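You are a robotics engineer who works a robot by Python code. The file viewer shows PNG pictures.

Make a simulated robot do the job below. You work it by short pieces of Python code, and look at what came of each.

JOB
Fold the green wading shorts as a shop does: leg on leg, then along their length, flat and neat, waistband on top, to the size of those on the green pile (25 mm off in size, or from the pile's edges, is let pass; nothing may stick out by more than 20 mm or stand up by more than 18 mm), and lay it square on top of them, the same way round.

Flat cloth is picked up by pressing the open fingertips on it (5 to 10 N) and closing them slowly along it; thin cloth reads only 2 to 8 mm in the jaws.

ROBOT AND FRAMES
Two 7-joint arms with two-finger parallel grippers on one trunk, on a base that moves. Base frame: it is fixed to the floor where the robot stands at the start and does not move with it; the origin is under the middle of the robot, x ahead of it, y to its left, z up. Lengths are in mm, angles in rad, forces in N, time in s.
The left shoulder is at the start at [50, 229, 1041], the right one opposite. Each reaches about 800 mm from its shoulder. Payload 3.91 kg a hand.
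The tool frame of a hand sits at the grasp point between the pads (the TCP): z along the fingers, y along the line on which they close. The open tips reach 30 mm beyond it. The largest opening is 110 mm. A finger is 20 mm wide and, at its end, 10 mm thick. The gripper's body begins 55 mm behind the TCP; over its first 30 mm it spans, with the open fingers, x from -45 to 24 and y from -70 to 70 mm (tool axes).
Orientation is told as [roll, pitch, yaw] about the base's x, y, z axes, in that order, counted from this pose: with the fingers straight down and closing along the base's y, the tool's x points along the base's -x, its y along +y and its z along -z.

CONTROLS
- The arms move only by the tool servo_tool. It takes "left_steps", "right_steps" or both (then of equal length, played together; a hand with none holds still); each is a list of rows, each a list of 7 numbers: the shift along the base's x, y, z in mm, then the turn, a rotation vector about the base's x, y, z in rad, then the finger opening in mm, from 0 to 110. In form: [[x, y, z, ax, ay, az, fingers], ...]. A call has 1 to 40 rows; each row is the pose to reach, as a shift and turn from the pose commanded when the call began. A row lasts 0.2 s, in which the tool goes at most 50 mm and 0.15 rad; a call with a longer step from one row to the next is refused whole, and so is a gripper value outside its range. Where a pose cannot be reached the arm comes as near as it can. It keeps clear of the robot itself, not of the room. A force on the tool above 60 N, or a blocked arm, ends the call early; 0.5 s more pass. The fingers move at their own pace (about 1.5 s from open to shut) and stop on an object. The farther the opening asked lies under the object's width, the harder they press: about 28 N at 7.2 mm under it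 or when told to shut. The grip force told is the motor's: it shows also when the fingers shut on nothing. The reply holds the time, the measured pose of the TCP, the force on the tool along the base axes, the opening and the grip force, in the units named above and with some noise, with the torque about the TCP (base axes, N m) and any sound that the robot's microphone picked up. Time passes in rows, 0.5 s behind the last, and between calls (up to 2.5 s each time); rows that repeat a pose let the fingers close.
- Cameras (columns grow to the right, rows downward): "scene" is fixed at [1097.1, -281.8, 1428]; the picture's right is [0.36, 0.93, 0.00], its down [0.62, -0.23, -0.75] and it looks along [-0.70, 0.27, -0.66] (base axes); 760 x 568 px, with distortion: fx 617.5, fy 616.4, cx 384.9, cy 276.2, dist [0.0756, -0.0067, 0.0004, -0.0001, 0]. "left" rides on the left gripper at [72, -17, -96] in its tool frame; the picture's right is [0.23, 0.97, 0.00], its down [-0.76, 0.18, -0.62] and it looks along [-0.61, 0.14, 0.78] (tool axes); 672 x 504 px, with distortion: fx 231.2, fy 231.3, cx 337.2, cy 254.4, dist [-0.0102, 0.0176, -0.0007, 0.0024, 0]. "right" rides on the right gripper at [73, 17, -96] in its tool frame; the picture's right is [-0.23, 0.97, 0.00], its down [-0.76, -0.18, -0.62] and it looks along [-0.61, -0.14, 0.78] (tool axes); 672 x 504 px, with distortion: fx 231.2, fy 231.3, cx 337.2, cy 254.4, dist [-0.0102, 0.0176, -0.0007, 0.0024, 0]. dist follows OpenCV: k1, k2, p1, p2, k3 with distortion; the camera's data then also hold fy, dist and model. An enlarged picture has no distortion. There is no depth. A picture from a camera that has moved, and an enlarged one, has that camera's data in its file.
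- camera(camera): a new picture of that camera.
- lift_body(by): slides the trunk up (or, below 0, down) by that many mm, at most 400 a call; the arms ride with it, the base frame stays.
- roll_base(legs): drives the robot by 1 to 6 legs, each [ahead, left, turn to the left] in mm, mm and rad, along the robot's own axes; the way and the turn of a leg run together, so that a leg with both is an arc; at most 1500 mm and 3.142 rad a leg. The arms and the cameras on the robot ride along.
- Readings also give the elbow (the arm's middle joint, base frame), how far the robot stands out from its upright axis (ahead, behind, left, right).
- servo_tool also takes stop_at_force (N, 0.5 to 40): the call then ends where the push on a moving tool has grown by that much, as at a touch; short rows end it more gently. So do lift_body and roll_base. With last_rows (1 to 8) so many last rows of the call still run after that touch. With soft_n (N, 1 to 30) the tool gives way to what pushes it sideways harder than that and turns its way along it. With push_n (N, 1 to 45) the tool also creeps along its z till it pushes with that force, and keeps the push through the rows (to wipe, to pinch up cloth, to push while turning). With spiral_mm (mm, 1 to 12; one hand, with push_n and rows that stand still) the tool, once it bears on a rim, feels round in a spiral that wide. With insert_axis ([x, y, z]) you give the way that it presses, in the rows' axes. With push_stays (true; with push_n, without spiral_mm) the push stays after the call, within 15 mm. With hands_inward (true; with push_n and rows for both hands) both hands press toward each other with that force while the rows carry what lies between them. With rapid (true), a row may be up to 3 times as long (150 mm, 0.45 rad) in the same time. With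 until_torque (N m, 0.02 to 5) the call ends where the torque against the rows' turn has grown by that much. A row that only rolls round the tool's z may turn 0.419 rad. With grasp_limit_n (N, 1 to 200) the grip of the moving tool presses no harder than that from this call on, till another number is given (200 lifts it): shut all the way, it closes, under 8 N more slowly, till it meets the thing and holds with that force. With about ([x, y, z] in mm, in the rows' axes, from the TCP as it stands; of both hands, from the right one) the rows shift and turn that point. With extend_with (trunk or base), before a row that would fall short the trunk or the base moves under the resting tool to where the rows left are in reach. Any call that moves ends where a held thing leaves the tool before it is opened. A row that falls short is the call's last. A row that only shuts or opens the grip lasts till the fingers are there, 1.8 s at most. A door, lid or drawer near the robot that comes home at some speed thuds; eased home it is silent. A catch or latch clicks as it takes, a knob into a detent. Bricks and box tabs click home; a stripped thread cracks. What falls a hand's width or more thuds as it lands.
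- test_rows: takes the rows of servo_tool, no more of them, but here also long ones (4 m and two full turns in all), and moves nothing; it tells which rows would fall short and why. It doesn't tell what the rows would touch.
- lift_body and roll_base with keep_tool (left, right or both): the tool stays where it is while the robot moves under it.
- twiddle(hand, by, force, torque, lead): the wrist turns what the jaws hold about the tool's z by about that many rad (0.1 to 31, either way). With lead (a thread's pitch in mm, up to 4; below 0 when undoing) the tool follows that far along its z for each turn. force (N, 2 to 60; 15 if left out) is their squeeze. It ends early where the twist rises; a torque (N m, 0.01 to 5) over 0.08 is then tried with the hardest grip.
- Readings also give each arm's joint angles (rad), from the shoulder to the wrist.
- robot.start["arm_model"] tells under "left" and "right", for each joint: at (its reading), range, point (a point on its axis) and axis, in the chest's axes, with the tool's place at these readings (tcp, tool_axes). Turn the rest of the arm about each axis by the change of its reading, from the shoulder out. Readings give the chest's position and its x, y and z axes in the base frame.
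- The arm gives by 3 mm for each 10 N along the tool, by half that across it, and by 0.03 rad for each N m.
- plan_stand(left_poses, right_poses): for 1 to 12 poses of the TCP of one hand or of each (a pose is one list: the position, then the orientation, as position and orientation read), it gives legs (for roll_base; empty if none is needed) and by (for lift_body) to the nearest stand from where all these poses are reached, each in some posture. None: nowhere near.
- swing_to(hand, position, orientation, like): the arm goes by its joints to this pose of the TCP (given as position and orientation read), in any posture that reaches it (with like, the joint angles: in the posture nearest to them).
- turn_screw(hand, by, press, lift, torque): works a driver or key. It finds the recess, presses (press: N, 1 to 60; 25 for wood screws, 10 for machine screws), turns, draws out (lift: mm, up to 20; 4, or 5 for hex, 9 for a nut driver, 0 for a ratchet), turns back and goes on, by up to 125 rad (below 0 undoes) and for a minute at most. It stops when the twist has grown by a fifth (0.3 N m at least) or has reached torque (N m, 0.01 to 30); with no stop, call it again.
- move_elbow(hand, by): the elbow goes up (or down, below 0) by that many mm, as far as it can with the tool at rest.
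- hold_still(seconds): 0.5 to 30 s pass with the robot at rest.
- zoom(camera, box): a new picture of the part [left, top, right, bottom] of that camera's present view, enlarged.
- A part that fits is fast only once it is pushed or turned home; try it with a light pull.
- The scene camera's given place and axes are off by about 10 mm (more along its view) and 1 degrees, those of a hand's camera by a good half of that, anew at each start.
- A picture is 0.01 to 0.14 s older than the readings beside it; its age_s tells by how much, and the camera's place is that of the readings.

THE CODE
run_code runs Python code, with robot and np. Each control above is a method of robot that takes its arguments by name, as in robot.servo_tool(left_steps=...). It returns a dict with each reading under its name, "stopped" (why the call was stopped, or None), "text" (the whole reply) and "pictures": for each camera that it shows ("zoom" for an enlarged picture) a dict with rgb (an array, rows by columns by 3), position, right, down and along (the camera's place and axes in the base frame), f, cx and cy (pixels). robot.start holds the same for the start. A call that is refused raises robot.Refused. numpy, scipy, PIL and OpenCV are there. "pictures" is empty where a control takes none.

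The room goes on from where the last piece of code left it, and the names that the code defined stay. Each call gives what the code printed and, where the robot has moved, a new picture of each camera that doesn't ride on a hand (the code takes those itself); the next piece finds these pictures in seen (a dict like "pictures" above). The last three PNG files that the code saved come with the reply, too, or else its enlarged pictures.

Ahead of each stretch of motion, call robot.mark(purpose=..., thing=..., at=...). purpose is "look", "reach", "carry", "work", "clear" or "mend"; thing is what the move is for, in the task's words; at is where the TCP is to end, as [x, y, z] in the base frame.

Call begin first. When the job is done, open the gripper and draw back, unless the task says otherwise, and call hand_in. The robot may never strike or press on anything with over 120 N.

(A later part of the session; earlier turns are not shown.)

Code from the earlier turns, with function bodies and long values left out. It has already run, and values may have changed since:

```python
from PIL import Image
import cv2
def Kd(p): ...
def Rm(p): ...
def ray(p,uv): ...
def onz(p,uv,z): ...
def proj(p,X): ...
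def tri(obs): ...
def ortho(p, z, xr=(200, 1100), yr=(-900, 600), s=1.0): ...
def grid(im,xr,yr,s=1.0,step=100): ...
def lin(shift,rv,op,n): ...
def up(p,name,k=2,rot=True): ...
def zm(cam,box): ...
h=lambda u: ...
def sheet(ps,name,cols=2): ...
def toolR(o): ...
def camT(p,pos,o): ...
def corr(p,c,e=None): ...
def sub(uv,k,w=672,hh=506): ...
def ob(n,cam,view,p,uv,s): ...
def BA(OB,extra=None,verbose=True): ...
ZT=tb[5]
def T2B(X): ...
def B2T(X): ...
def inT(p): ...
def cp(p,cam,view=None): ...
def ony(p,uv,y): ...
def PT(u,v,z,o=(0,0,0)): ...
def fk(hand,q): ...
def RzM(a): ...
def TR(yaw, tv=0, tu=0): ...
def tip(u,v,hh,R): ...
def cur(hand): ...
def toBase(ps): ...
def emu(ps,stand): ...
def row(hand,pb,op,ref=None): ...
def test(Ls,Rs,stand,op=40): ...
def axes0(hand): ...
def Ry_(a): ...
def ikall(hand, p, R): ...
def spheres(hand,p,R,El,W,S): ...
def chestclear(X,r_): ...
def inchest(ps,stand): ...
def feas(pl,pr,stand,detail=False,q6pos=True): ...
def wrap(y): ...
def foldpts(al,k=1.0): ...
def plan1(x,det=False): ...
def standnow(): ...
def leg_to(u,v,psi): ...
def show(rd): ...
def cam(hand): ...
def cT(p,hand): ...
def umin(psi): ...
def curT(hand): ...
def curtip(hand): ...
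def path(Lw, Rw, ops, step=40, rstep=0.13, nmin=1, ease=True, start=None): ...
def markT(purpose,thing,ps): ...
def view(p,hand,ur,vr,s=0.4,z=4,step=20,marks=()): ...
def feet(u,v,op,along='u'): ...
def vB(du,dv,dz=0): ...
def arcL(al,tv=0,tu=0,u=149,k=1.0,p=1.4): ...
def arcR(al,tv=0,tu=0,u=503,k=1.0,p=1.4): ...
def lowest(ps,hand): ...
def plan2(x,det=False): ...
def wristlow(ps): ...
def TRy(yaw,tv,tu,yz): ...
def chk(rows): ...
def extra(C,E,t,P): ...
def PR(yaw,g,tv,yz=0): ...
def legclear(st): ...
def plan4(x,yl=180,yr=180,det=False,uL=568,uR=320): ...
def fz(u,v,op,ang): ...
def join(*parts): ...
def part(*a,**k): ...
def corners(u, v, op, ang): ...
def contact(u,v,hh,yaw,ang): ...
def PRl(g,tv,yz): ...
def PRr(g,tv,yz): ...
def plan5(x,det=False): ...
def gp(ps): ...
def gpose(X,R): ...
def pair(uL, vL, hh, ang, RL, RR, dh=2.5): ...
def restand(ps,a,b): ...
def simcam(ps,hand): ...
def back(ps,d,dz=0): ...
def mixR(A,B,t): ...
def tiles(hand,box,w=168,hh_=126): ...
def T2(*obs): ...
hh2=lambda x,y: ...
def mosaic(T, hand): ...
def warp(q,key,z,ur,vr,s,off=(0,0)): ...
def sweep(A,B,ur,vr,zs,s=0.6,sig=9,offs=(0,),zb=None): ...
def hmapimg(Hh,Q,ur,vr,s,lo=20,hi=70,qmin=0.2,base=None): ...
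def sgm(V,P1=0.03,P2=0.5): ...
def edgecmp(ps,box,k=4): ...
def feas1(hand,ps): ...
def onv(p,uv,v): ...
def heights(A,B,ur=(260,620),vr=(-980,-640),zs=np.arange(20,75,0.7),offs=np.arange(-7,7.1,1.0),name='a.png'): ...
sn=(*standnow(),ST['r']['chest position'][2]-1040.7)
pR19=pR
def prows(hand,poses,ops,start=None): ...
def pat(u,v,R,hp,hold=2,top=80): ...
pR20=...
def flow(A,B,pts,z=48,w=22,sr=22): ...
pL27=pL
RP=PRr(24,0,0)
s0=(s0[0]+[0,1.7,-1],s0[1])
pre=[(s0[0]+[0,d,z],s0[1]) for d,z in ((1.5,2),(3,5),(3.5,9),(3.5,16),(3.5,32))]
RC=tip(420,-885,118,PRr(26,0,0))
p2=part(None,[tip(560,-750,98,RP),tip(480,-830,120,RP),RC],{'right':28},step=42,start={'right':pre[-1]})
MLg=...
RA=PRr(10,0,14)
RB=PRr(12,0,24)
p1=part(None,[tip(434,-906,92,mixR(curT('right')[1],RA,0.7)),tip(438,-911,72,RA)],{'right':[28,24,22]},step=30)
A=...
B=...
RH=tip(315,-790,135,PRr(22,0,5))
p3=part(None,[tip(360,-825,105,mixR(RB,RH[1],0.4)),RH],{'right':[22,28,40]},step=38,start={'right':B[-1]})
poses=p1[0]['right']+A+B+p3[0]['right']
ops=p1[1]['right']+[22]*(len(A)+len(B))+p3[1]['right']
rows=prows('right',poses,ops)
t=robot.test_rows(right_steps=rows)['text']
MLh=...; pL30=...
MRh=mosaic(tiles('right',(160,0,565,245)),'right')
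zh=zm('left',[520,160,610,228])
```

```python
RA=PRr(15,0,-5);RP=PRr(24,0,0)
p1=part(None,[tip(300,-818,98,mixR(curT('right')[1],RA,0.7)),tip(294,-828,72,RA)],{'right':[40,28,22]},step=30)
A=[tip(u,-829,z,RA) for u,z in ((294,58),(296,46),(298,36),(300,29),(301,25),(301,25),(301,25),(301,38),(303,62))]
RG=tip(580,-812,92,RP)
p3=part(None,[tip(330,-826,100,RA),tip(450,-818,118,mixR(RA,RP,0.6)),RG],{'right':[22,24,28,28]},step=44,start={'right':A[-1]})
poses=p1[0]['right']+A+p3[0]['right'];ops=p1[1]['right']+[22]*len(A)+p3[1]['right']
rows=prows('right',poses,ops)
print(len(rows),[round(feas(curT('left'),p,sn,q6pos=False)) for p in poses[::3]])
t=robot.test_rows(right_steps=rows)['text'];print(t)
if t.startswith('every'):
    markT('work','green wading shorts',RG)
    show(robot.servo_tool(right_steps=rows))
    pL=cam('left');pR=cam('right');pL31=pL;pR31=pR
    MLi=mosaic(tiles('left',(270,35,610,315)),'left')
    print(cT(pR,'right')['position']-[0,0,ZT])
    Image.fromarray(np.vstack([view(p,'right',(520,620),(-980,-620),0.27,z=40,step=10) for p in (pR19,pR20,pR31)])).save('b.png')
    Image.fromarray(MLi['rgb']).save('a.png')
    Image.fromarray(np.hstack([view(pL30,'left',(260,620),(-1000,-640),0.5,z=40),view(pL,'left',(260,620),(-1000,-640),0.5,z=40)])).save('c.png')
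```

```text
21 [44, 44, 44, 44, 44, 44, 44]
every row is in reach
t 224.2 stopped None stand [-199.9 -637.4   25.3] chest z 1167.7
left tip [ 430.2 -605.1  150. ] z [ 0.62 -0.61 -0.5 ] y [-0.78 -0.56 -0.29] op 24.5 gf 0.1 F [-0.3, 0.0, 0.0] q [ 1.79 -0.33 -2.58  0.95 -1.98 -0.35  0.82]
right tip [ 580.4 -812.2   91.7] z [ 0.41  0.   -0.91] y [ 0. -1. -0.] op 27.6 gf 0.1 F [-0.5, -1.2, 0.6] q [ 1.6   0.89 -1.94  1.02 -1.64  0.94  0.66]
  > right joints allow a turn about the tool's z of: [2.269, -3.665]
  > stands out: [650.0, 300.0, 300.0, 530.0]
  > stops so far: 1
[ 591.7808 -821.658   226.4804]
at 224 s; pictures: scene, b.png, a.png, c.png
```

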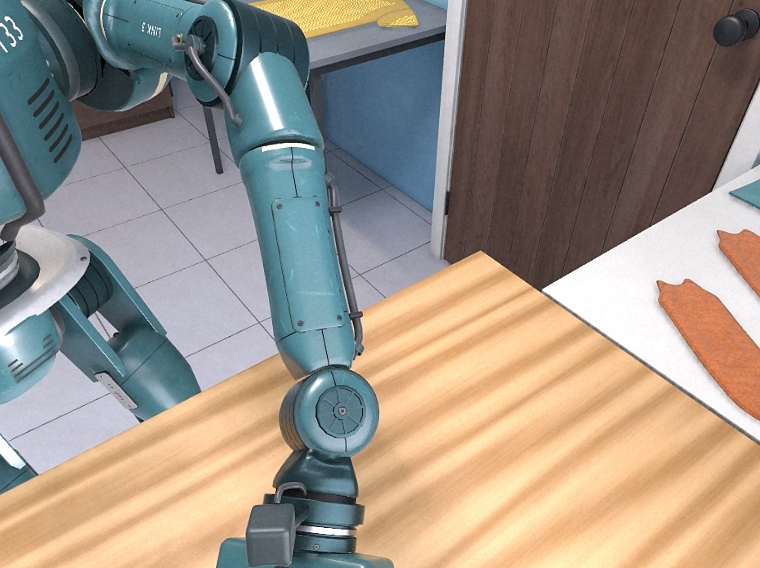

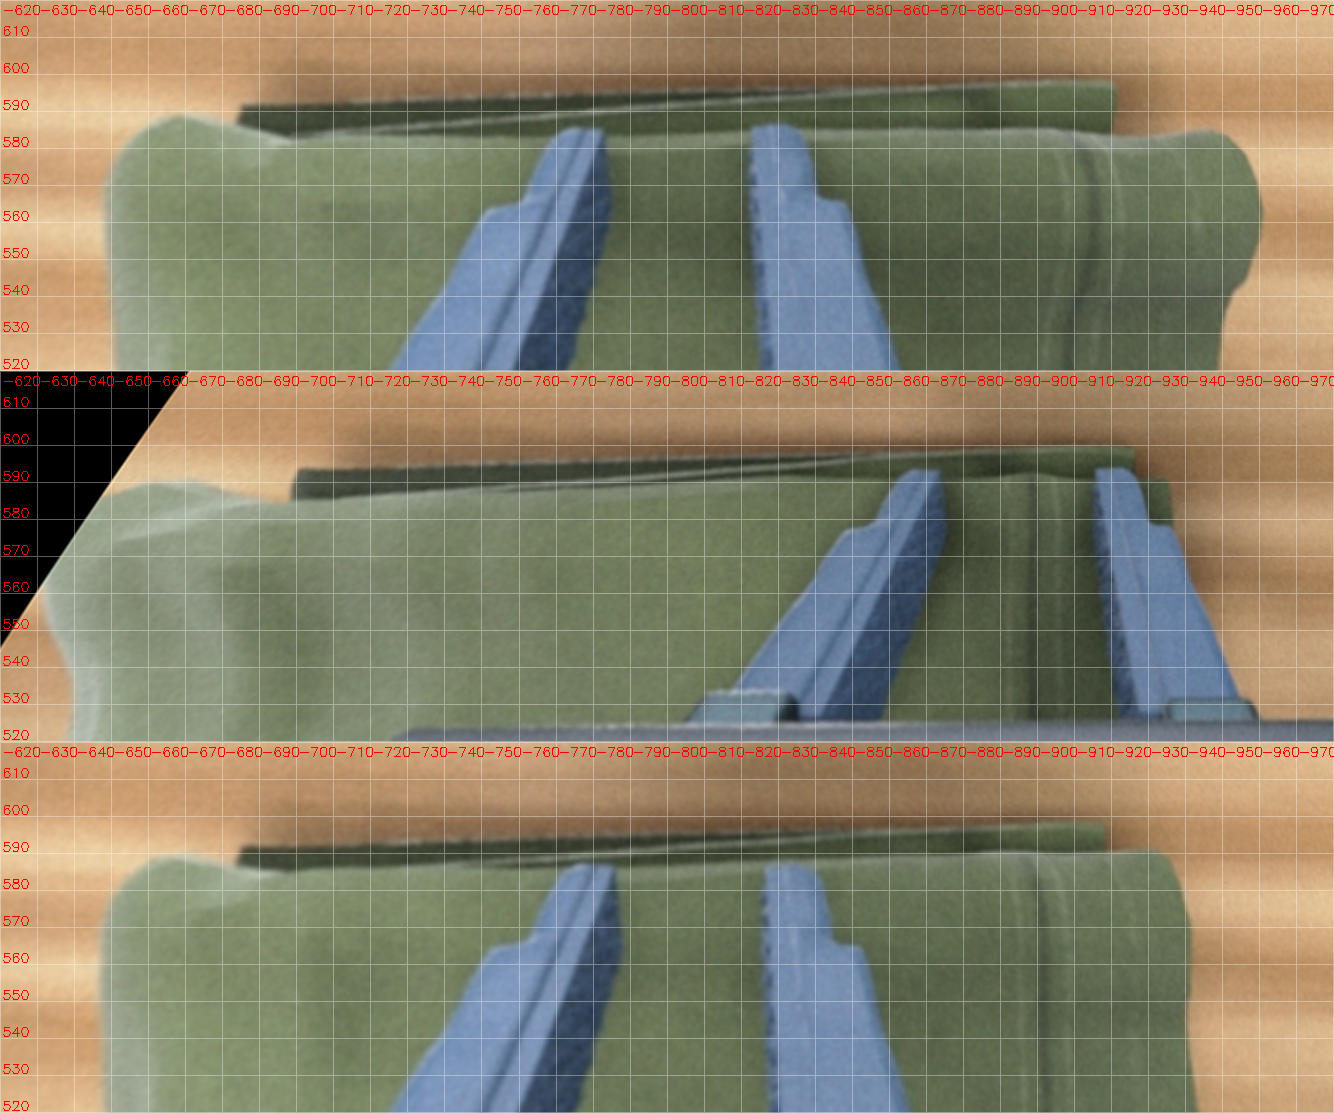

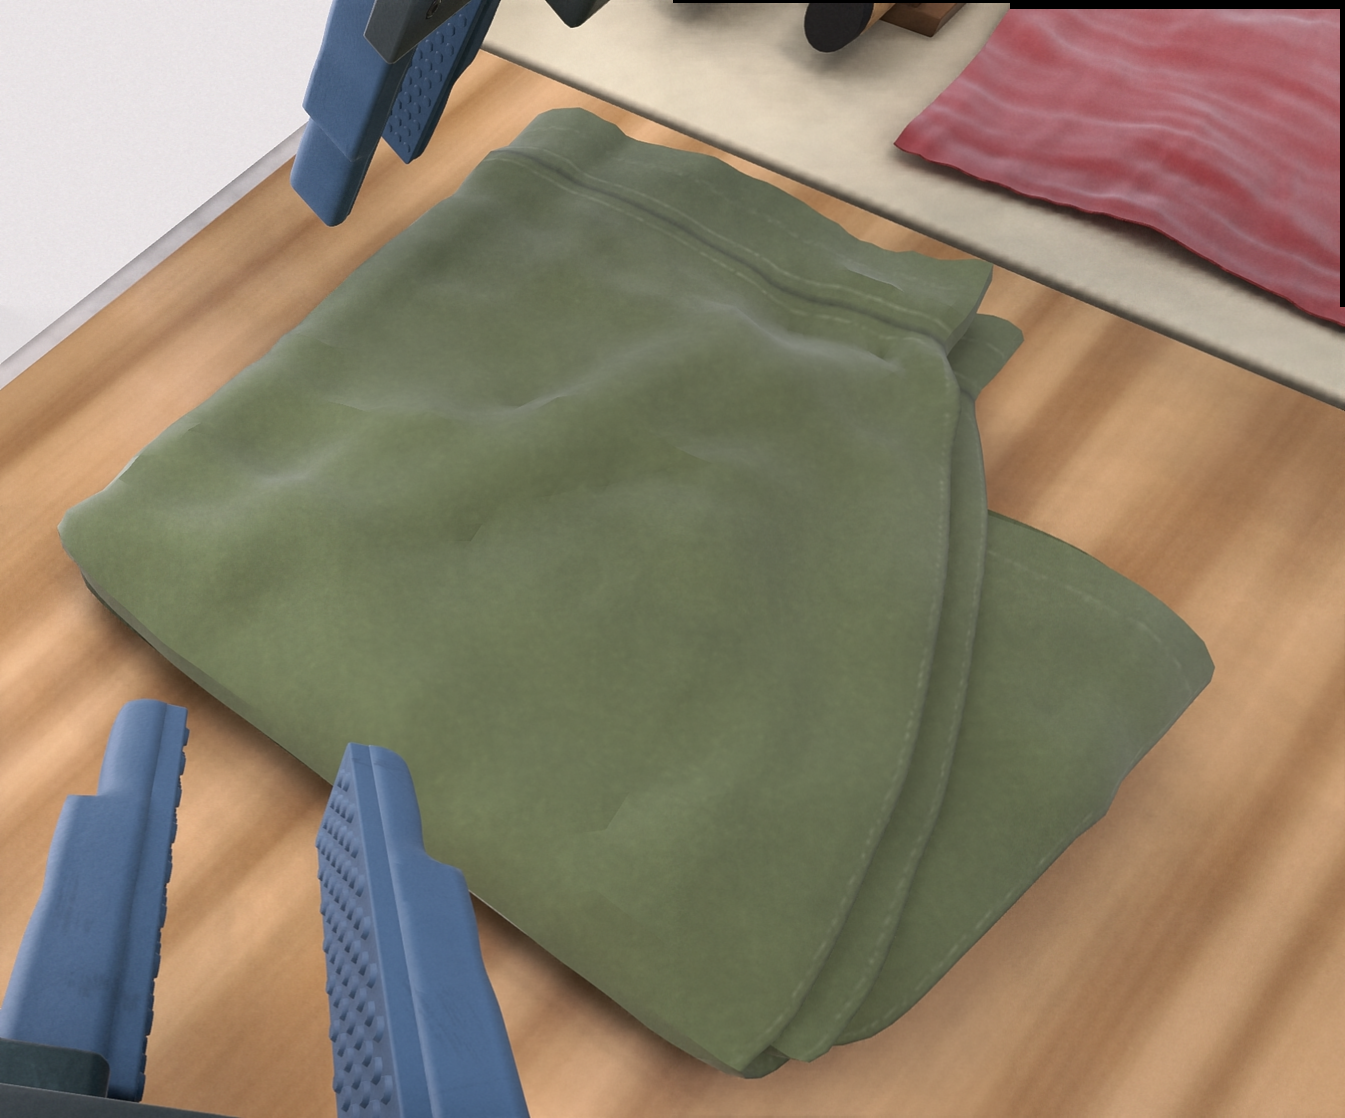

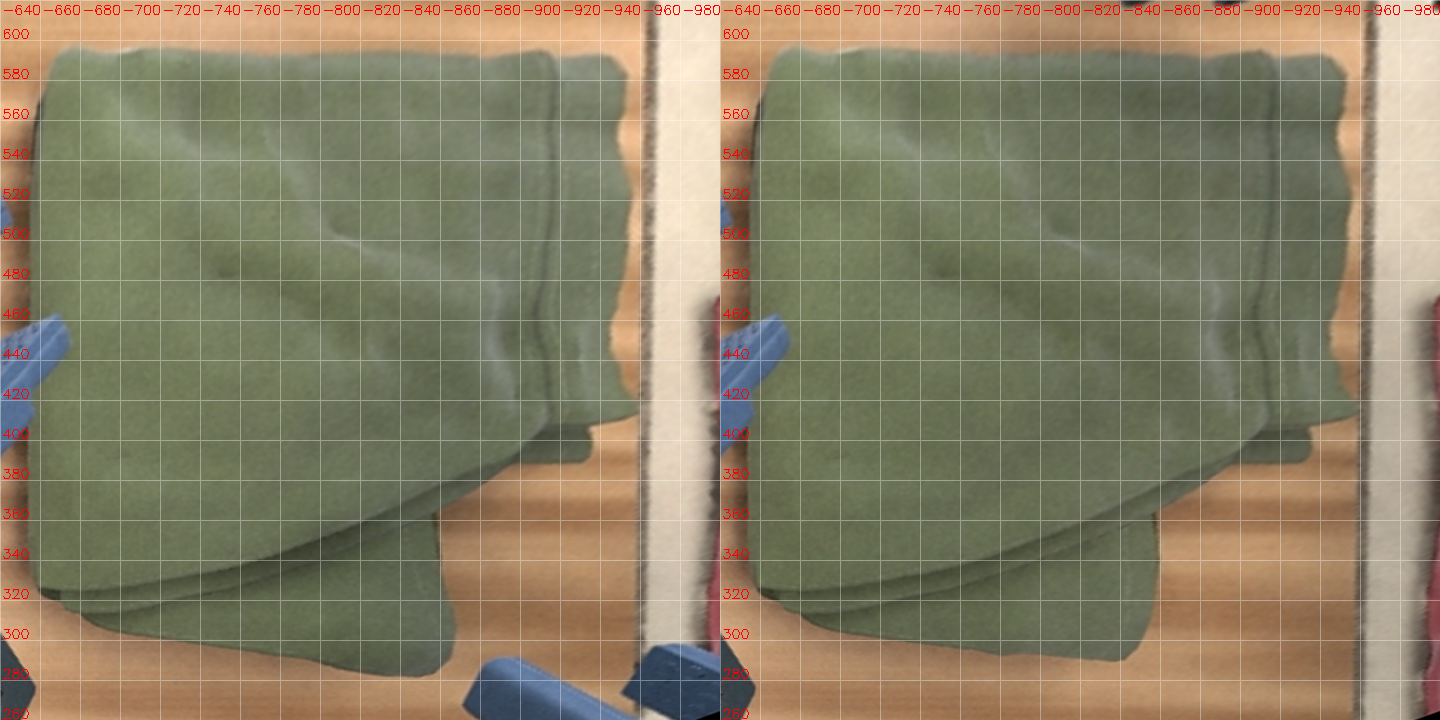

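```python
p1=part(None,[tip(581,-770,80,RP),tip(582,-752,58,RP)],{'right':28},step=32)
poses=p1[0]['right']+[tip(582,-750,z,RP) for z in (48,41,37,35)]+[tip(582+d*0.05,-750+d,35,RP) for d in (2.5,6,10,14,18,21)]
poses+=[tip(583,-729+d,35+z,RP) for d,z in ((1.5,2.5),(3,5.5),(3.5,10),(3.5,18),(3,36))]
p3=part(None,[tip(582,-750,88,RP),RG],{'right':28},step=36,start={'right':poses[-1]})
poses+=p3[0]['right']
rows=prows('right',poses,[28]*len(poses))
t=robot.test_rows(right_steps=rows)['text'];print(len(rows),t)
if t.startswith('every'):
    markT('work','green wading shorts',RG)
    show(robot.servo_tool(right_steps=rows))
    pL=cam('left');pR=cam('right');pL32=pL;pR32=pR
    MLj=mosaic(tiles('left',(270,35,610,315)),'left')
    for o in flow(MLi,MLj,[(u,v) for u in (350,450,550) for v in (-690,-830,-915)]): print(o)
    print(cT(pR,'right')['position']-[0,0,ZT])
    Image.fromarray(np.vstack([view(p,'right',(520,620),(-980,-620),0.27,z=40,step=10) for p in (pR31,pR32)])).save('b.png')
    Image.fromarray(MLj['rgb']).save('a.png')
    Image.fromarray(np.hstack([view(pL31,'left',(260,620),(-1000,-640),0.5,z=40),view(pL,'left',(260,620),(-1000,-640),0.5,z=40)])).save('c.png')
```

```text
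23 every row is in reach
t 229.2 stopped None stand [-199.9 -637.4   25.3] chest z 1167.7
left tip [ 430.1 -605.   150. ] z [ 0.62 -0.61 -0.5 ] y [-0.78 -0.56 -0.29] op 24.5 gf 0.1 F [-0.4, 0.0, 0.0] q [ 1.79 -0.32 -2.58  0.95 -1.98 -0.35  0.82]
right tip [ 579.7 -812.2   91.9] z [ 0.41  0.   -0.91] y [ 0. -1. -0.] op 27.6 gf 0.1 F [-0.5, -1.0, 0.4] q [ 1.61  0.9  -1.95  1.03 -1.63  0.93  0.66]
  > right joints allow a turn about the tool's z of: [2.269, -3.665]
  > stands out: [650.0, 300.0, 300.0, 530.0]
  > stops so far: 1
((350, -690), 0.0, 0.8, 0.59)
((350, -830), -5.6, 20.0, 0.78)
((350, -915), 0.0, 0.0, 0.93)
((450, -690), 0.4, 4.0, 0.69)
((450, -830), 8.4, 8.0, 0.47)
((450, -915), 14.0, 3.2, 0.92)
((550, -690), -13.6, -17.2, 0.35)
((550, -830), 8.0, 15.2, 0.49)
((550, -915), 12.0, 14.0, 0.76)
[ 590.9358 -822.0199  226.4895]
at 229 s; pictures: scene, b.png, a.png, c.png
```

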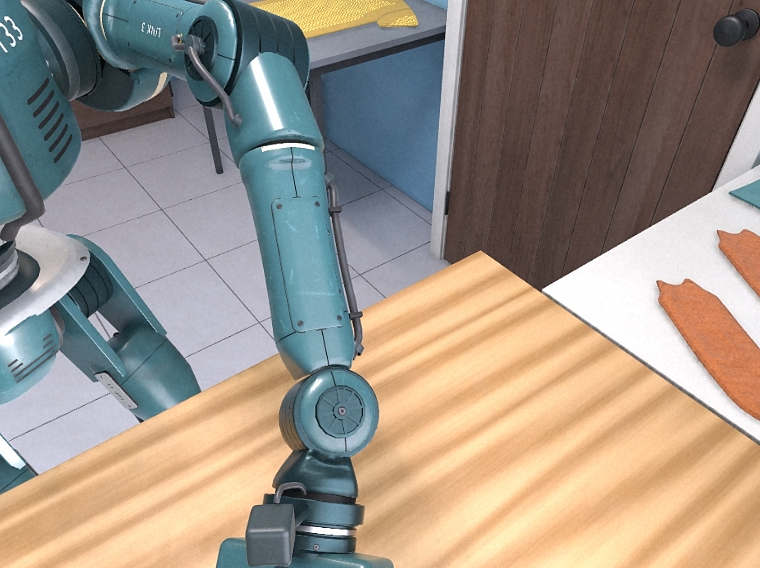

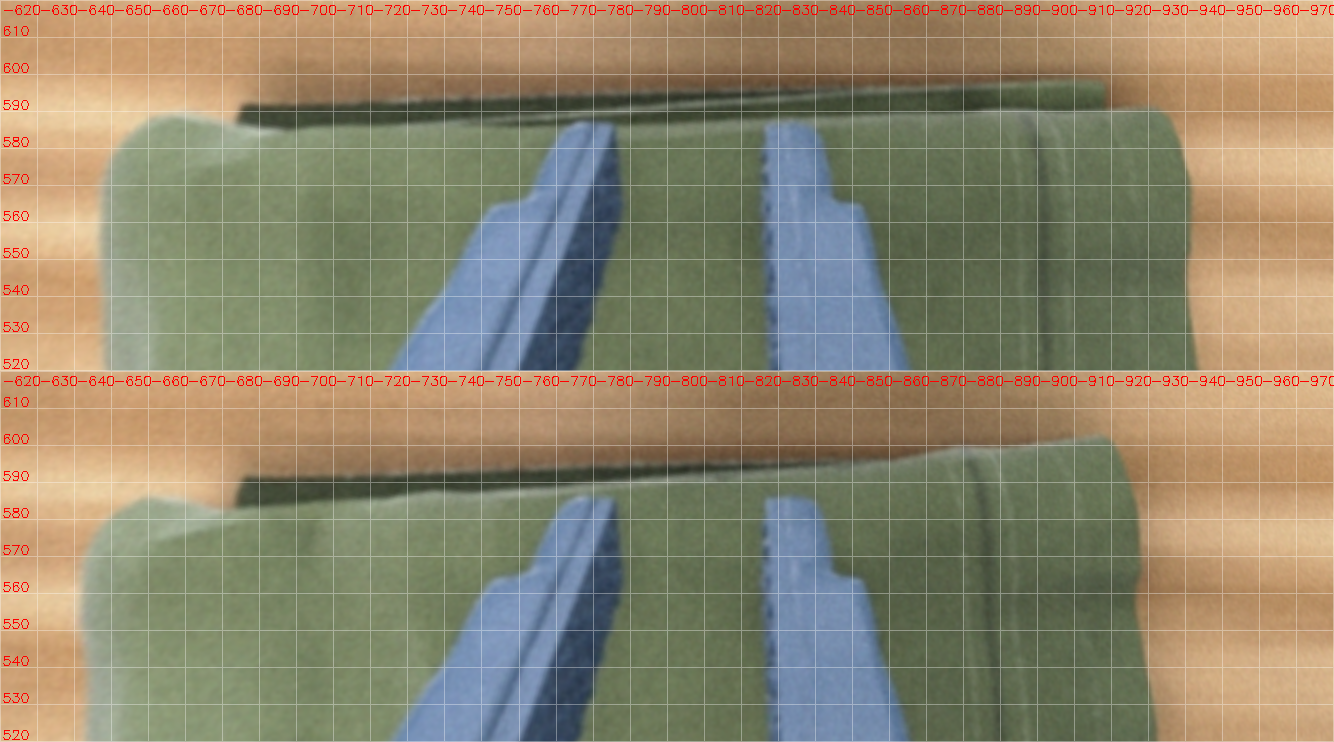

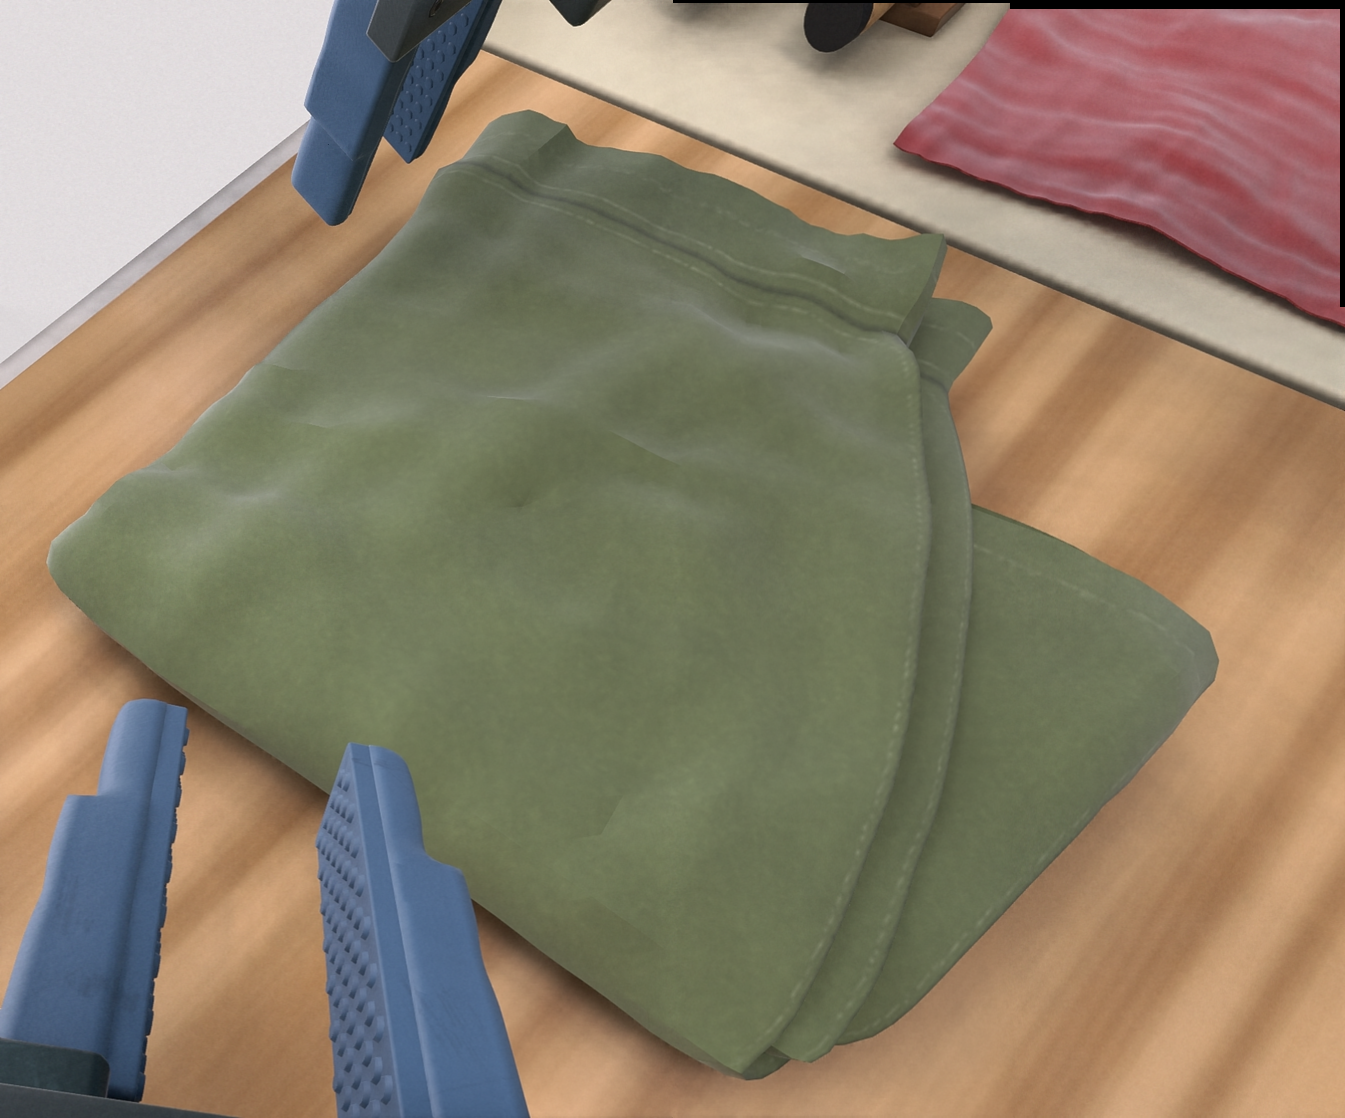

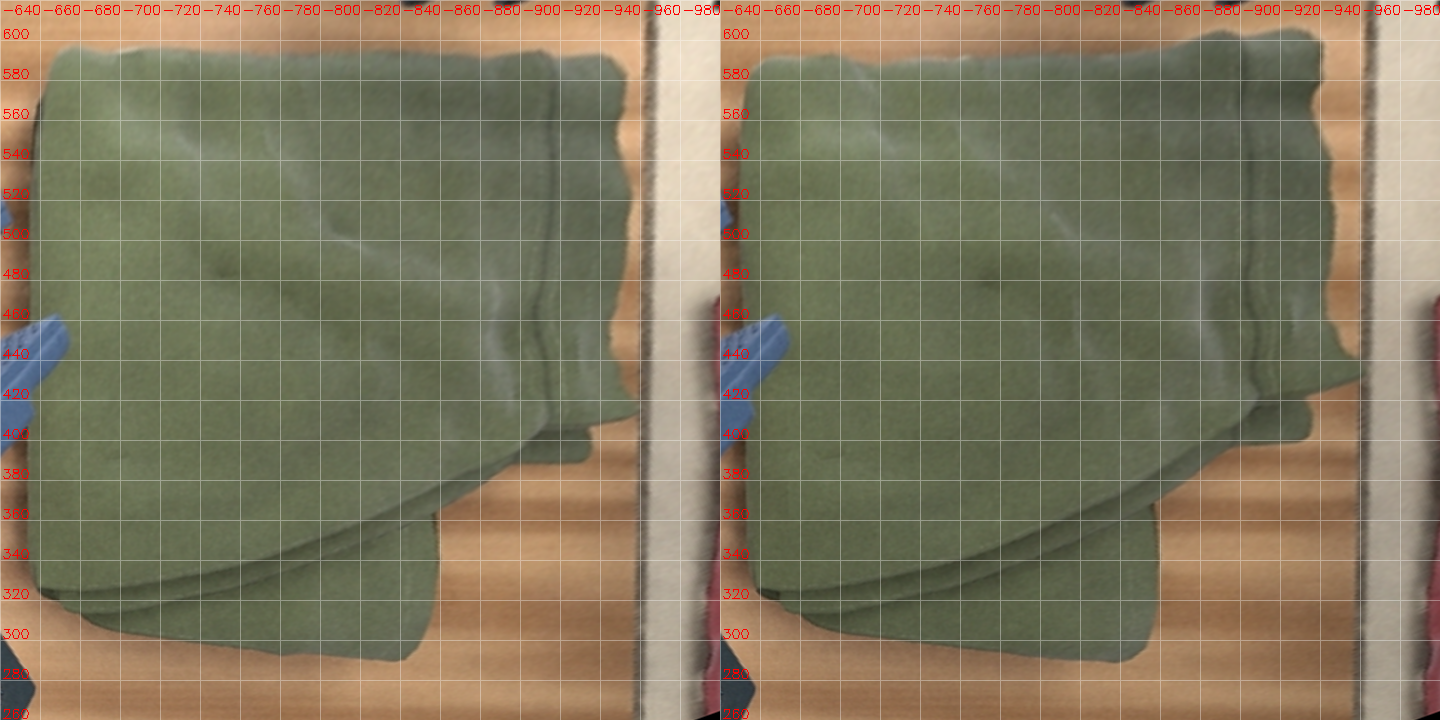

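```python
PC2=[[585,-655,48],[602,-925,48],[426,-944,48],[397,-947,30],[284,-855,25],[322,-662,42]]
best=[]
for u in (370,400,430):
  for z in (220,260):
    for g in (28,34,40):
      for yz in (-25,-12):
        ps=tip(u,-810,z,PRr(g,0,yz));o,f=simcam(ps,'right');q=f(PC2)
        lim=345-(q[:,0]-145)*(345-277)/(600-145)
        sc=min(q[:,1].min()-12,(lim-q[:,1]).min()-5)
        best.append((round(sc),u,z,g,yz))
best.sort(reverse=True)
for b in best[:6]: print(b,round(feas(curT('left'),tip(b[1],-810,b[2],PRr(b[3],0,b[4])),sn,q6pos=False)),simcam(tip(b[1],-810,b[2],PRr(b[3],0,b[4])),'right')[1](PC2).round().tolist())
print(onv(MLj,[(945,235)],-942).round(),onv(MLj,[(525,110),(565,124),(660,155),(750,185),(860,235)],-924).round())
```

```text
(29, 370, 260, 34, -12) 44 [[214.0, 143.0], [367.0, 45.0], [426.0, 155.0], [432.0, 176.0], [402.0, 267.0], [284.0, 290.0]]
(24, 400, 260, 28, -12) 44 [[211.0, 143.0], [372.0, 36.0], [432.0, 158.0], [437.0, 178.0], [405.0, 268.0], [290.0, 292.0]]
(14, 370, 260, 40, -12) 44 [[224.0, 161.0], [369.0, 74.0], [427.0, 173.0], [434.0, 193.0], [405.0, 282.0], [285.0, 305.0]]
(12, 400, 260, 28, -25) 44 [[204.0, 178.0], [333.0, 39.0], [419.0, 141.0], [428.0, 159.0], [417.0, 255.0], [309.0, 304.0]]
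(12, 370, 260, 34, -25) 44 [[201.0, 178.0], [326.0, 52.0], [408.0, 142.0], [418.0, 161.0], [410.0, 256.0], [300.0, 305.0]]
(11, 400, 260, 34, -12) 44 [[221.0, 160.0], [375.0, 65.0], [434.0, 175.0], [439.0, 195.0], [409.0, 284.0], [291.0, 307.0]]
[[ 429. -942.   53.]] [[ 589. -924.   50.]
 [ 571. -924.   51.]
 [ 530. -924.   53.]
 [ 493. -924.   56.]
 [ 451. -924.   54.]]
at 229 s; pictures: none, as the robot has not moved
```

```python
RV2=tip(372,-812,255,PRr(34,0,-12))
rows=path(None,[tip(520,-812,160,mixR(RP,RV2[1],0.3)),RV2],{'right':[28,60,100]},step=42)
t=robot.test_rows(**rows)['text'];print(t)
if t.startswith('every'):
    markT('clear','green wading shorts',RV2)
    show(robot.servo_tool(**rows))
    pL=cam('left');pR=cam('right');pL33=pL;pR33=pR
    MLk=mosaic(tiles('left',(270,35,610,315)),'left');MRk=mosaic(tiles('right',(190,10,480,305)),'right')
    print(cT(pR,'right')['position']-[0,0,ZT])
    H5,Q5=heights(MLk,MRk,zs=np.arange(16,75,0.7))
    pile=np.array([(582,-668),(598,-931),(411,-942),(404,-906),(388,-874),(310,-878),(311,-867),(293,-866),(299,-712),(315,-679),(420,-672),(540,-665),(582,-668)])
    im=(warp(MRk,'rgb',44,(260,630),(-1030,-630),0.36));im=grid(im,(260,630),(-1030,-630),0.36,20)
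    cv2.polylines(im,[np.round(np.c_[(-630-pile[:,1])/0.36,(630-pile[:,0])/0.36]).astype(np.int32)],True,(255,0,255),1)
    Image.fromarray(im).save('b.png');up(pR,'c.png',2)
```

```text
every row is in reach
t 231.9 stopped None stand [-199.9 -637.4   25.3] chest z 1167.7
left tip [ 430.1 -605.   150.1] z [ 0.62 -0.61 -0.5 ] y [-0.78 -0.56 -0.29] op 24.5 gf 0.0 F [-0.3, 0.1, -0.1] q [ 1.79 -0.32 -2.58  0.95 -1.98 -0.35  0.82]
right tip [ 371.1 -811.2  255.2] z [ 0.54 -0.11 -0.83] y [-0.21 -0.98 -0.  ] op 99.8 gf 0.1 F [-0.8, -1.2, 0.0] q [ 2.04  1.36 -1.85  2.18 -1.97  1.59  1.44]
  > right joints allow a turn about the tool's z of: [1.571, -4.363]
  > stands out: [610.0, 300.0, 300.0, 590.0]
  > stops so far: 1
[ 358.3997 -818.5672  389.9699]
{-7.0: 7816.0, -6.0: 8267.0, -5.0: 11430.0, -4.0: 12827.0, -3.0: 8640.0, -2.0: 7103.0, -1.0: 6713.0, 0.0: 6550.0, 1.0: 6646.0, 2.0: 6723.0, 3.0: 6648.0, 4.0: 6314.0, 5.0: 5982.0, 6.0: 5753.0, 7.0: 5756.0}
[-4.05   -0.0014  0.0001]
at 232 s; pictures: scene, a.png, b.png, c.png
```

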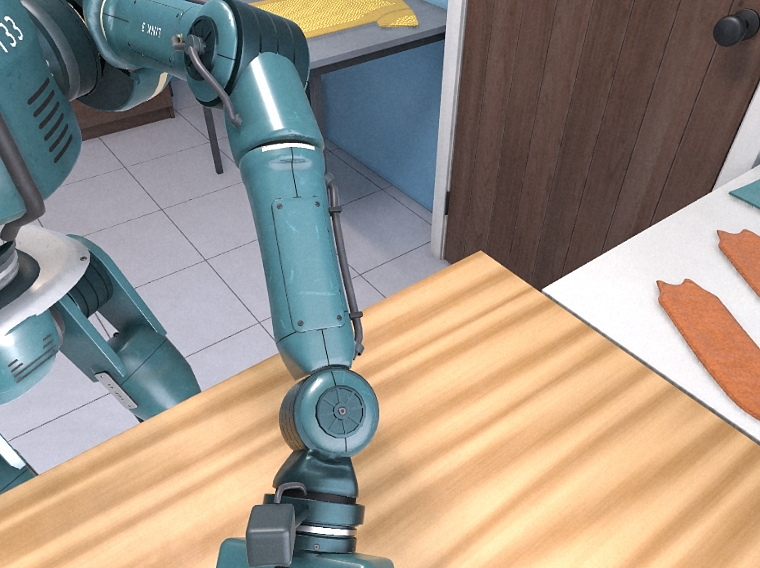

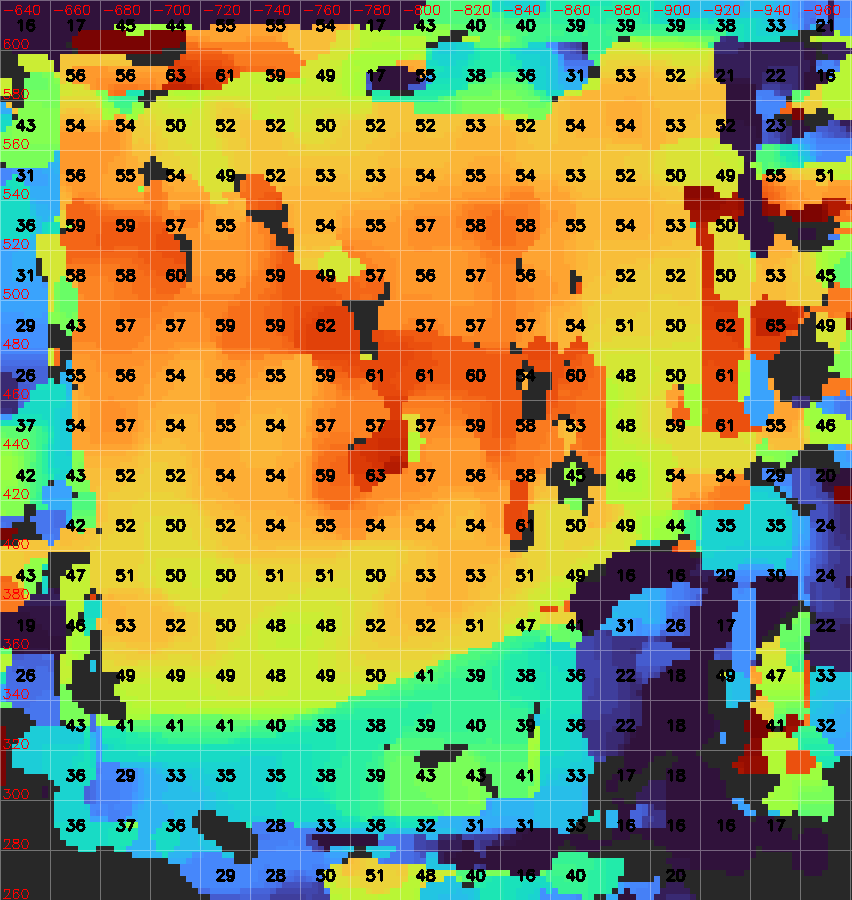

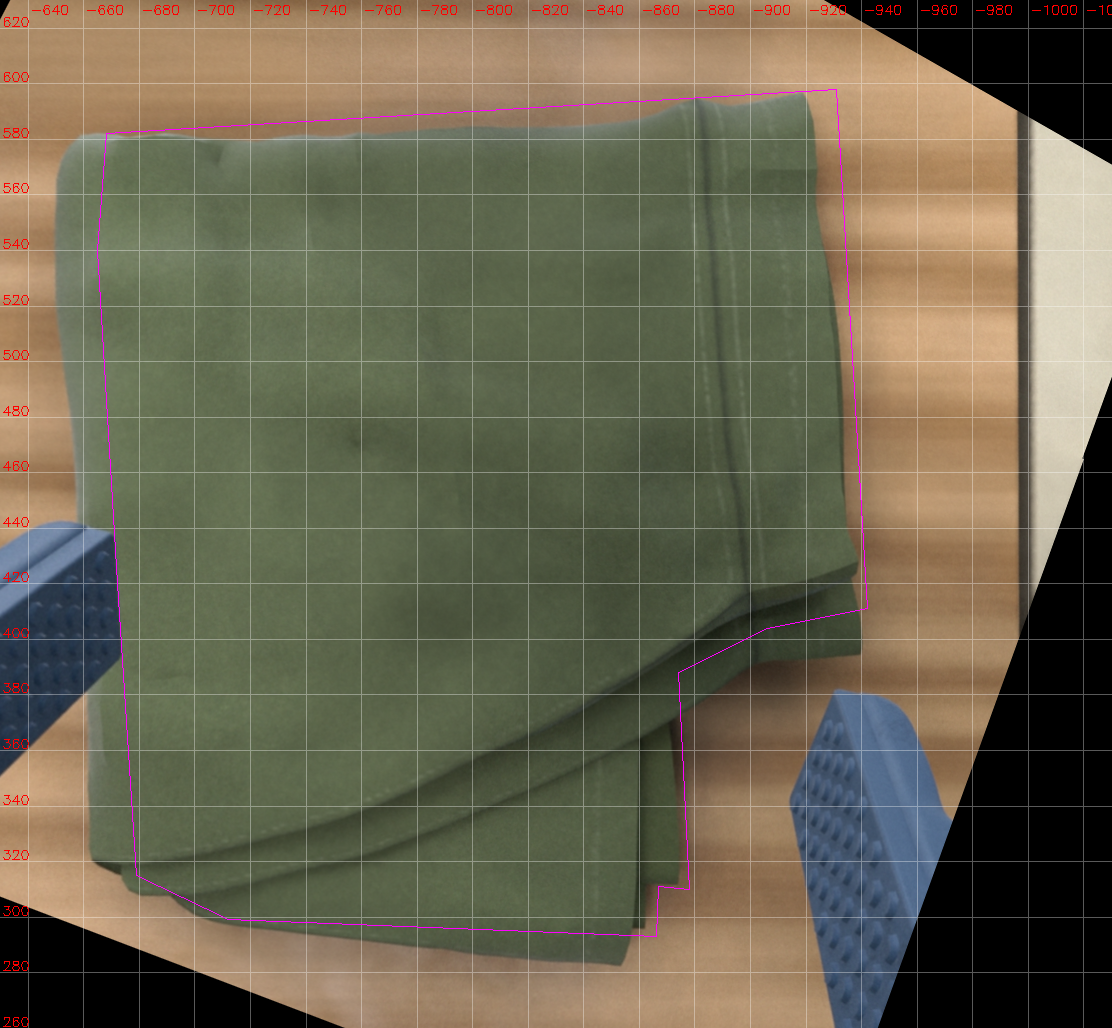

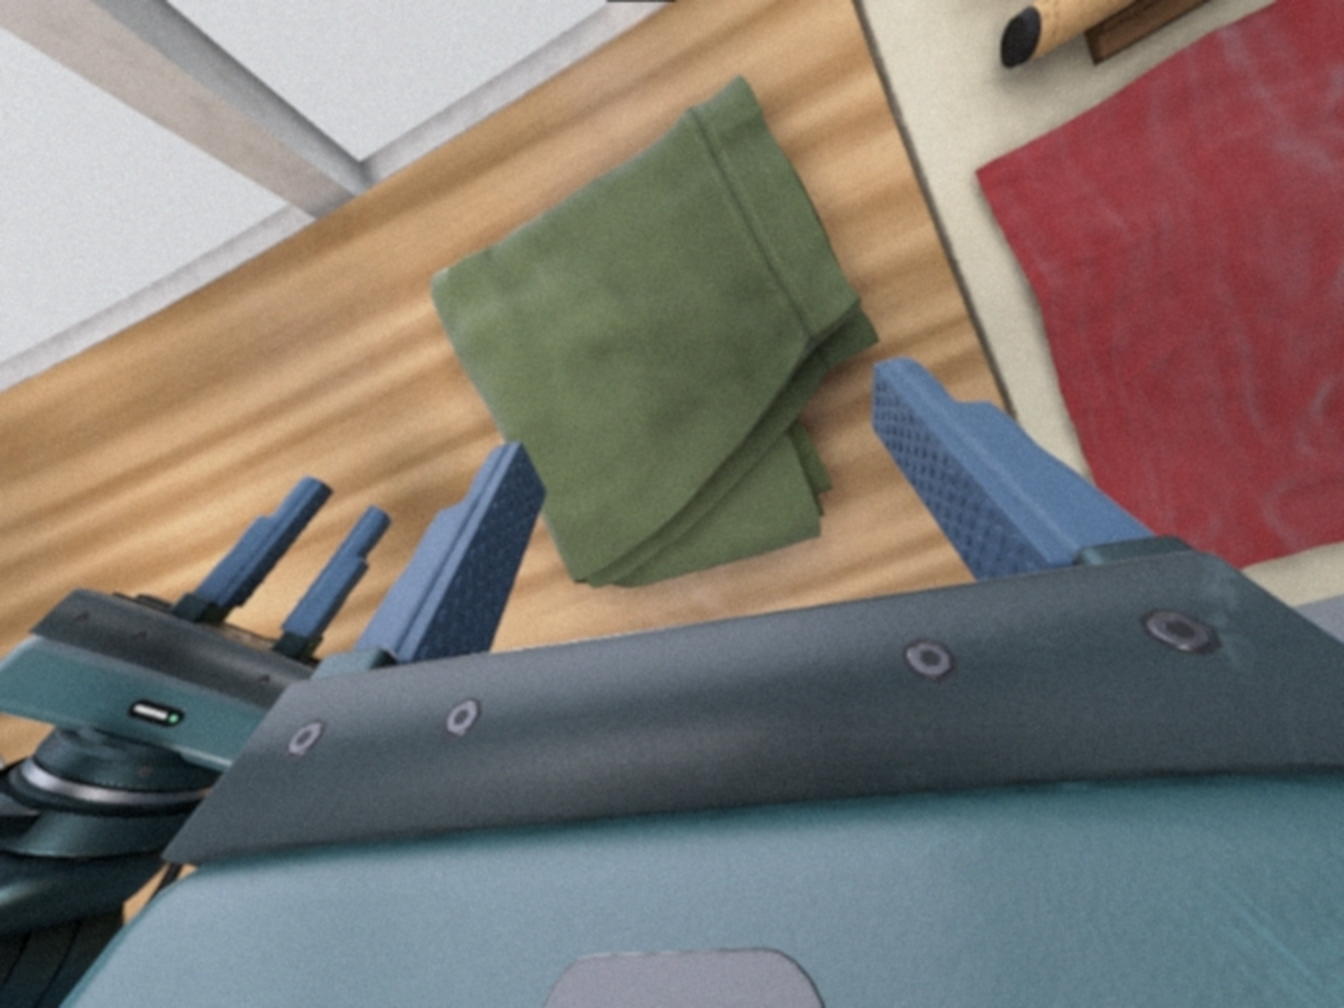

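```python
from scipy.ndimage import median_filter,gaussian_filter
def refine(A,B,Hh,off,ur=(260,620),vr=(-980,-640),name='a.png'):
    base=gaussian_filter(median_filter(Hh.clip(30,62),9),2)
    n0=len(np.arange(ur[1],ur[0],-0.6));n1=len(np.arange(vr[1],vr[0],-0.6))
    for it,(rg,sg) in enumerate(((9,9),(4.5,8))):
        zb=cv2.resize(base.astype('f4'),(n1,n0),interpolation=cv2.INTER_CUBIC);dz=np.arange(-rg,rg+.1,0.5)
        S=sweep(A,B,ur,vr,dz,offs=(off-0.4,off,off+0.4),sig=sg,zb=zb).max(1)
        k,Q=sgm(S,0.05,2.0);base0=zb[::4,::4]+dz[k];base=gaussian_filter(median_filter(base0,3),1.2)
    U,V=np.meshgrid(np.arange(ur[1],ur[0],-2.4)[:base0.shape[0]],np.arange(vr[1],vr[0],-2.4)[:base0.shape[1]],indexing='ij')
    poly=np.array([(578,-660),(592,-918),(432,-930),(422,-898),(380,-830),(345,-770),(328,-670),(480,-664)],'f4')
    ins=np.array([cv2.pointPolygonTest(poly,(float(a),float(b)),False)>0 for a,b in zip(U.ravel(),V.ravel())]).reshape(U.shape)
    Q=np.where(ins,Q,-1);Image.fromarray(hmapimg(base0,Q,ur,vr,2.4,lo=40,hi=68,qmin=0.15)).save(name)
    print('top: percentiles 5,50,95,99,100',np.percentile(base0[Q>0.25],[5,50,95,99,100]).round(1))
    return base0,Q
H5r,Q5r=refine(MLk,MRk,H5,-4.05)
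# bias from the red cloth's corner and the table's far right corner
print('red',T2((pL33,'left',hh2(994,139)),(pR33,'right',hh2(976,175))))
```

```text
top: percentiles 5,50,95,99,100 [47.8 53.7 60.1 62.2 65.2]
red (array([  479.3, -1048.9,    11.6]), [2.3, 2.3])
at 232 s; pictures: a.png
```

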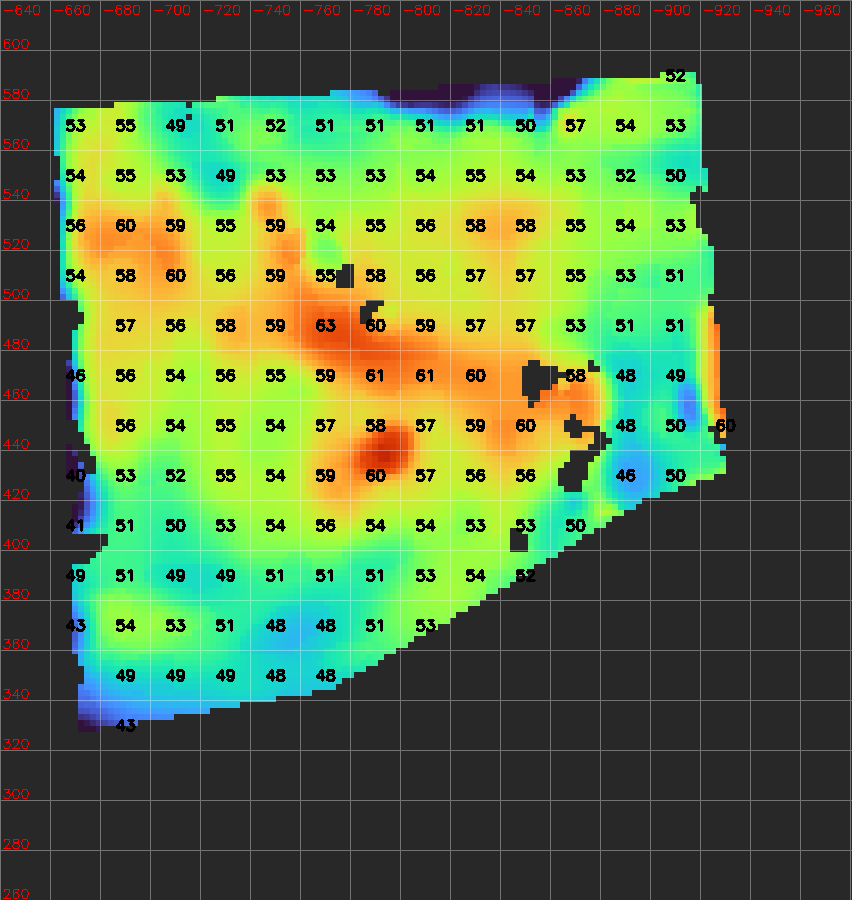

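```python
RA=PRr(8,0,-18);RB=PRr(12,0,-6)
def pat2(u,v,R,hp=34): return [tip(u,v,z,R) for z in (66,51,40,hp,hp,hp+12,70)]
p1=part(None,[tip(445,-838,130,mixR(curT('right')[1],RA,0.8)),tip(462,-843,84,RA)],{'right':[100,40,26]},step=42)
seq=[];ops=[]
def add(ps,o): seq.extend(ps);ops.extend([o]*len(ps))
add(pat2(462,-843,RA),26);add([tip(447,-811,84,RA)],14)
add(pat2(435,-780,RA),10);add([tip(460,-777,84,RA)],22)
add(pat2(486,-774,RA),26);add([tip(504,-735,84,mixR(RA,RB,0.5))],24)
poses=p1[0]['right']+seq;o1=p1[1]['right']+ops
P4=pat2(522,-697,RB,35)
poses+=P4[:5];o1+=[24]*5
rows=prows('right',poses,o1)
print(len(rows),[round(feas(curT('left'),p,sn,q6pos=False)) for p in poses[::3]])
t=robot.test_rows(right_steps=rows)['text'];print(t)
if t.startswith('every'):
    markT('work','green wading shorts',poses[-1])
    show(robot.servo_tool(right_steps=rows))
    s0=poses[-1]
    p3=part(None,[tip(505,-735,110,RB),tip(440,-785,190,mixR(RB,RV2[1],0.6)),RV2],{'right':[24,40,76,100]},step=44,start={'right':P4[-1]})
    rows=prows('right',P4[5:]+p3[0]['right'],[24,24]+p3[1]['right'],s0)
    markT('clear','green wading shorts',RV2)
    show(robot.servo_tool(right_steps=rows))
    pL=cam('left');pR=cam('right');pL34=pL;pR34=pR
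    MLl=mosaic(tiles('left',(270,35,610,315)),'left');MRl=mosaic(tiles('right',(190,10,480,305)),'right')
    H6,Q6=heights(MLl,MRl,zs=np.arange(30,72,0.7),offs=np.arange(-7,-0.9,1.0))
    H6r,Q6r=refine(MLl,MRl,H6,-4.05)
    im=(warp(MRl,'rgb',44,(260,630),(-1030,-630),0.36));im=grid(im,(260,630),(-1030,-630),0.36,20)
    cv2.polylines(im,[np.round(np.c_[(-630-pile[:,1])/0.36,(630-pile[:,0])/0.36]).astype(np.int32)],True,(255,0,255),1)
    Image.fromarray(im).save('b.png');Image.fromarray(MLl['rgb']).save('c.png')
    print('red',T2((pL34,'left',hh2(994,139)),(pR34,'right',hh2(976,175))))
```

```text
35 [44, 44, 44, 44, 44, 44, 44, 44, 44, 44, 36, 40]
every row is in reach
t 239.3 stopped None stand [-199.9 -637.4   25.3] chest z 1169.5
left tip [ 429.5 -605.   150.5] z [ 0.62 -0.61 -0.49] y [-0.78 -0.56 -0.29] op 24.5 gf 0.1 F [-0.3, 0.2, 0.0] q [ 1.78 -0.32 -2.58  0.95 -1.98 -0.35  0.82]
right tip [ 522.7 -696.6   39.8] z [ 0.21 -0.02 -0.98] y [-0.1  -0.99  0.  ] op 22.6 gf 0.0 F [-0.1, -0.7, 9.3] q [ 1.51  0.62 -1.94  0.93 -1.54  1.08  0.9 ]
  > right joints allow a turn about the tool's z of: [2.094, -3.84]
  > stands out: [680.0, 300.0, 300.0, 460.0]
  > stops so far: 1
t 241.8 stopped None stand [-199.9 -637.4   25.3] chest z 1166.9
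left tip [ 430.2 -605.   150. ] z [ 0.62 -0.61 -0.49] y [-0.78 -0.56 -0.28] op 24.5 gf 0.1 F [-0.4, 0.1, 0.1] q [ 1.79 -0.32 -2.58  0.95 -1.98 -0.35  0.83]
right tip [ 372.5 -811.9  255.3] z [ 0.55 -0.12 -0.83] y [-0.21 -0.98 -0.  ] op 100.1 gf 0.1 F [-0.6, -1.3, -0.2] q [ 2.13  1.36 -1.95  2.18 -1.97  1.57  1.44]
  > right joints allow a turn about the tool's z of: [1.571, -4.363]
  > stands out: [610.0, 300.0, 300.0, 590.0]
  > stops so far: 1
{-7.0: 6021.0, -6.0: 6929.0, -5.0: 10658.0, -4.0: 11621.0, -3.0: 6744.0, -2.0: 5643.0, -1.0: 5492.0}
[-4.0532  0.0012  0.0013]
top: percentiles 5,50,95,99,100 [47.3 52.5 56.7 58.5 63.3]
red (array([  481.5, -1050.7,    10.8]), [0.5, 0.5])
at 242 s; pictures: scene, a.png, b.png, c.png
```

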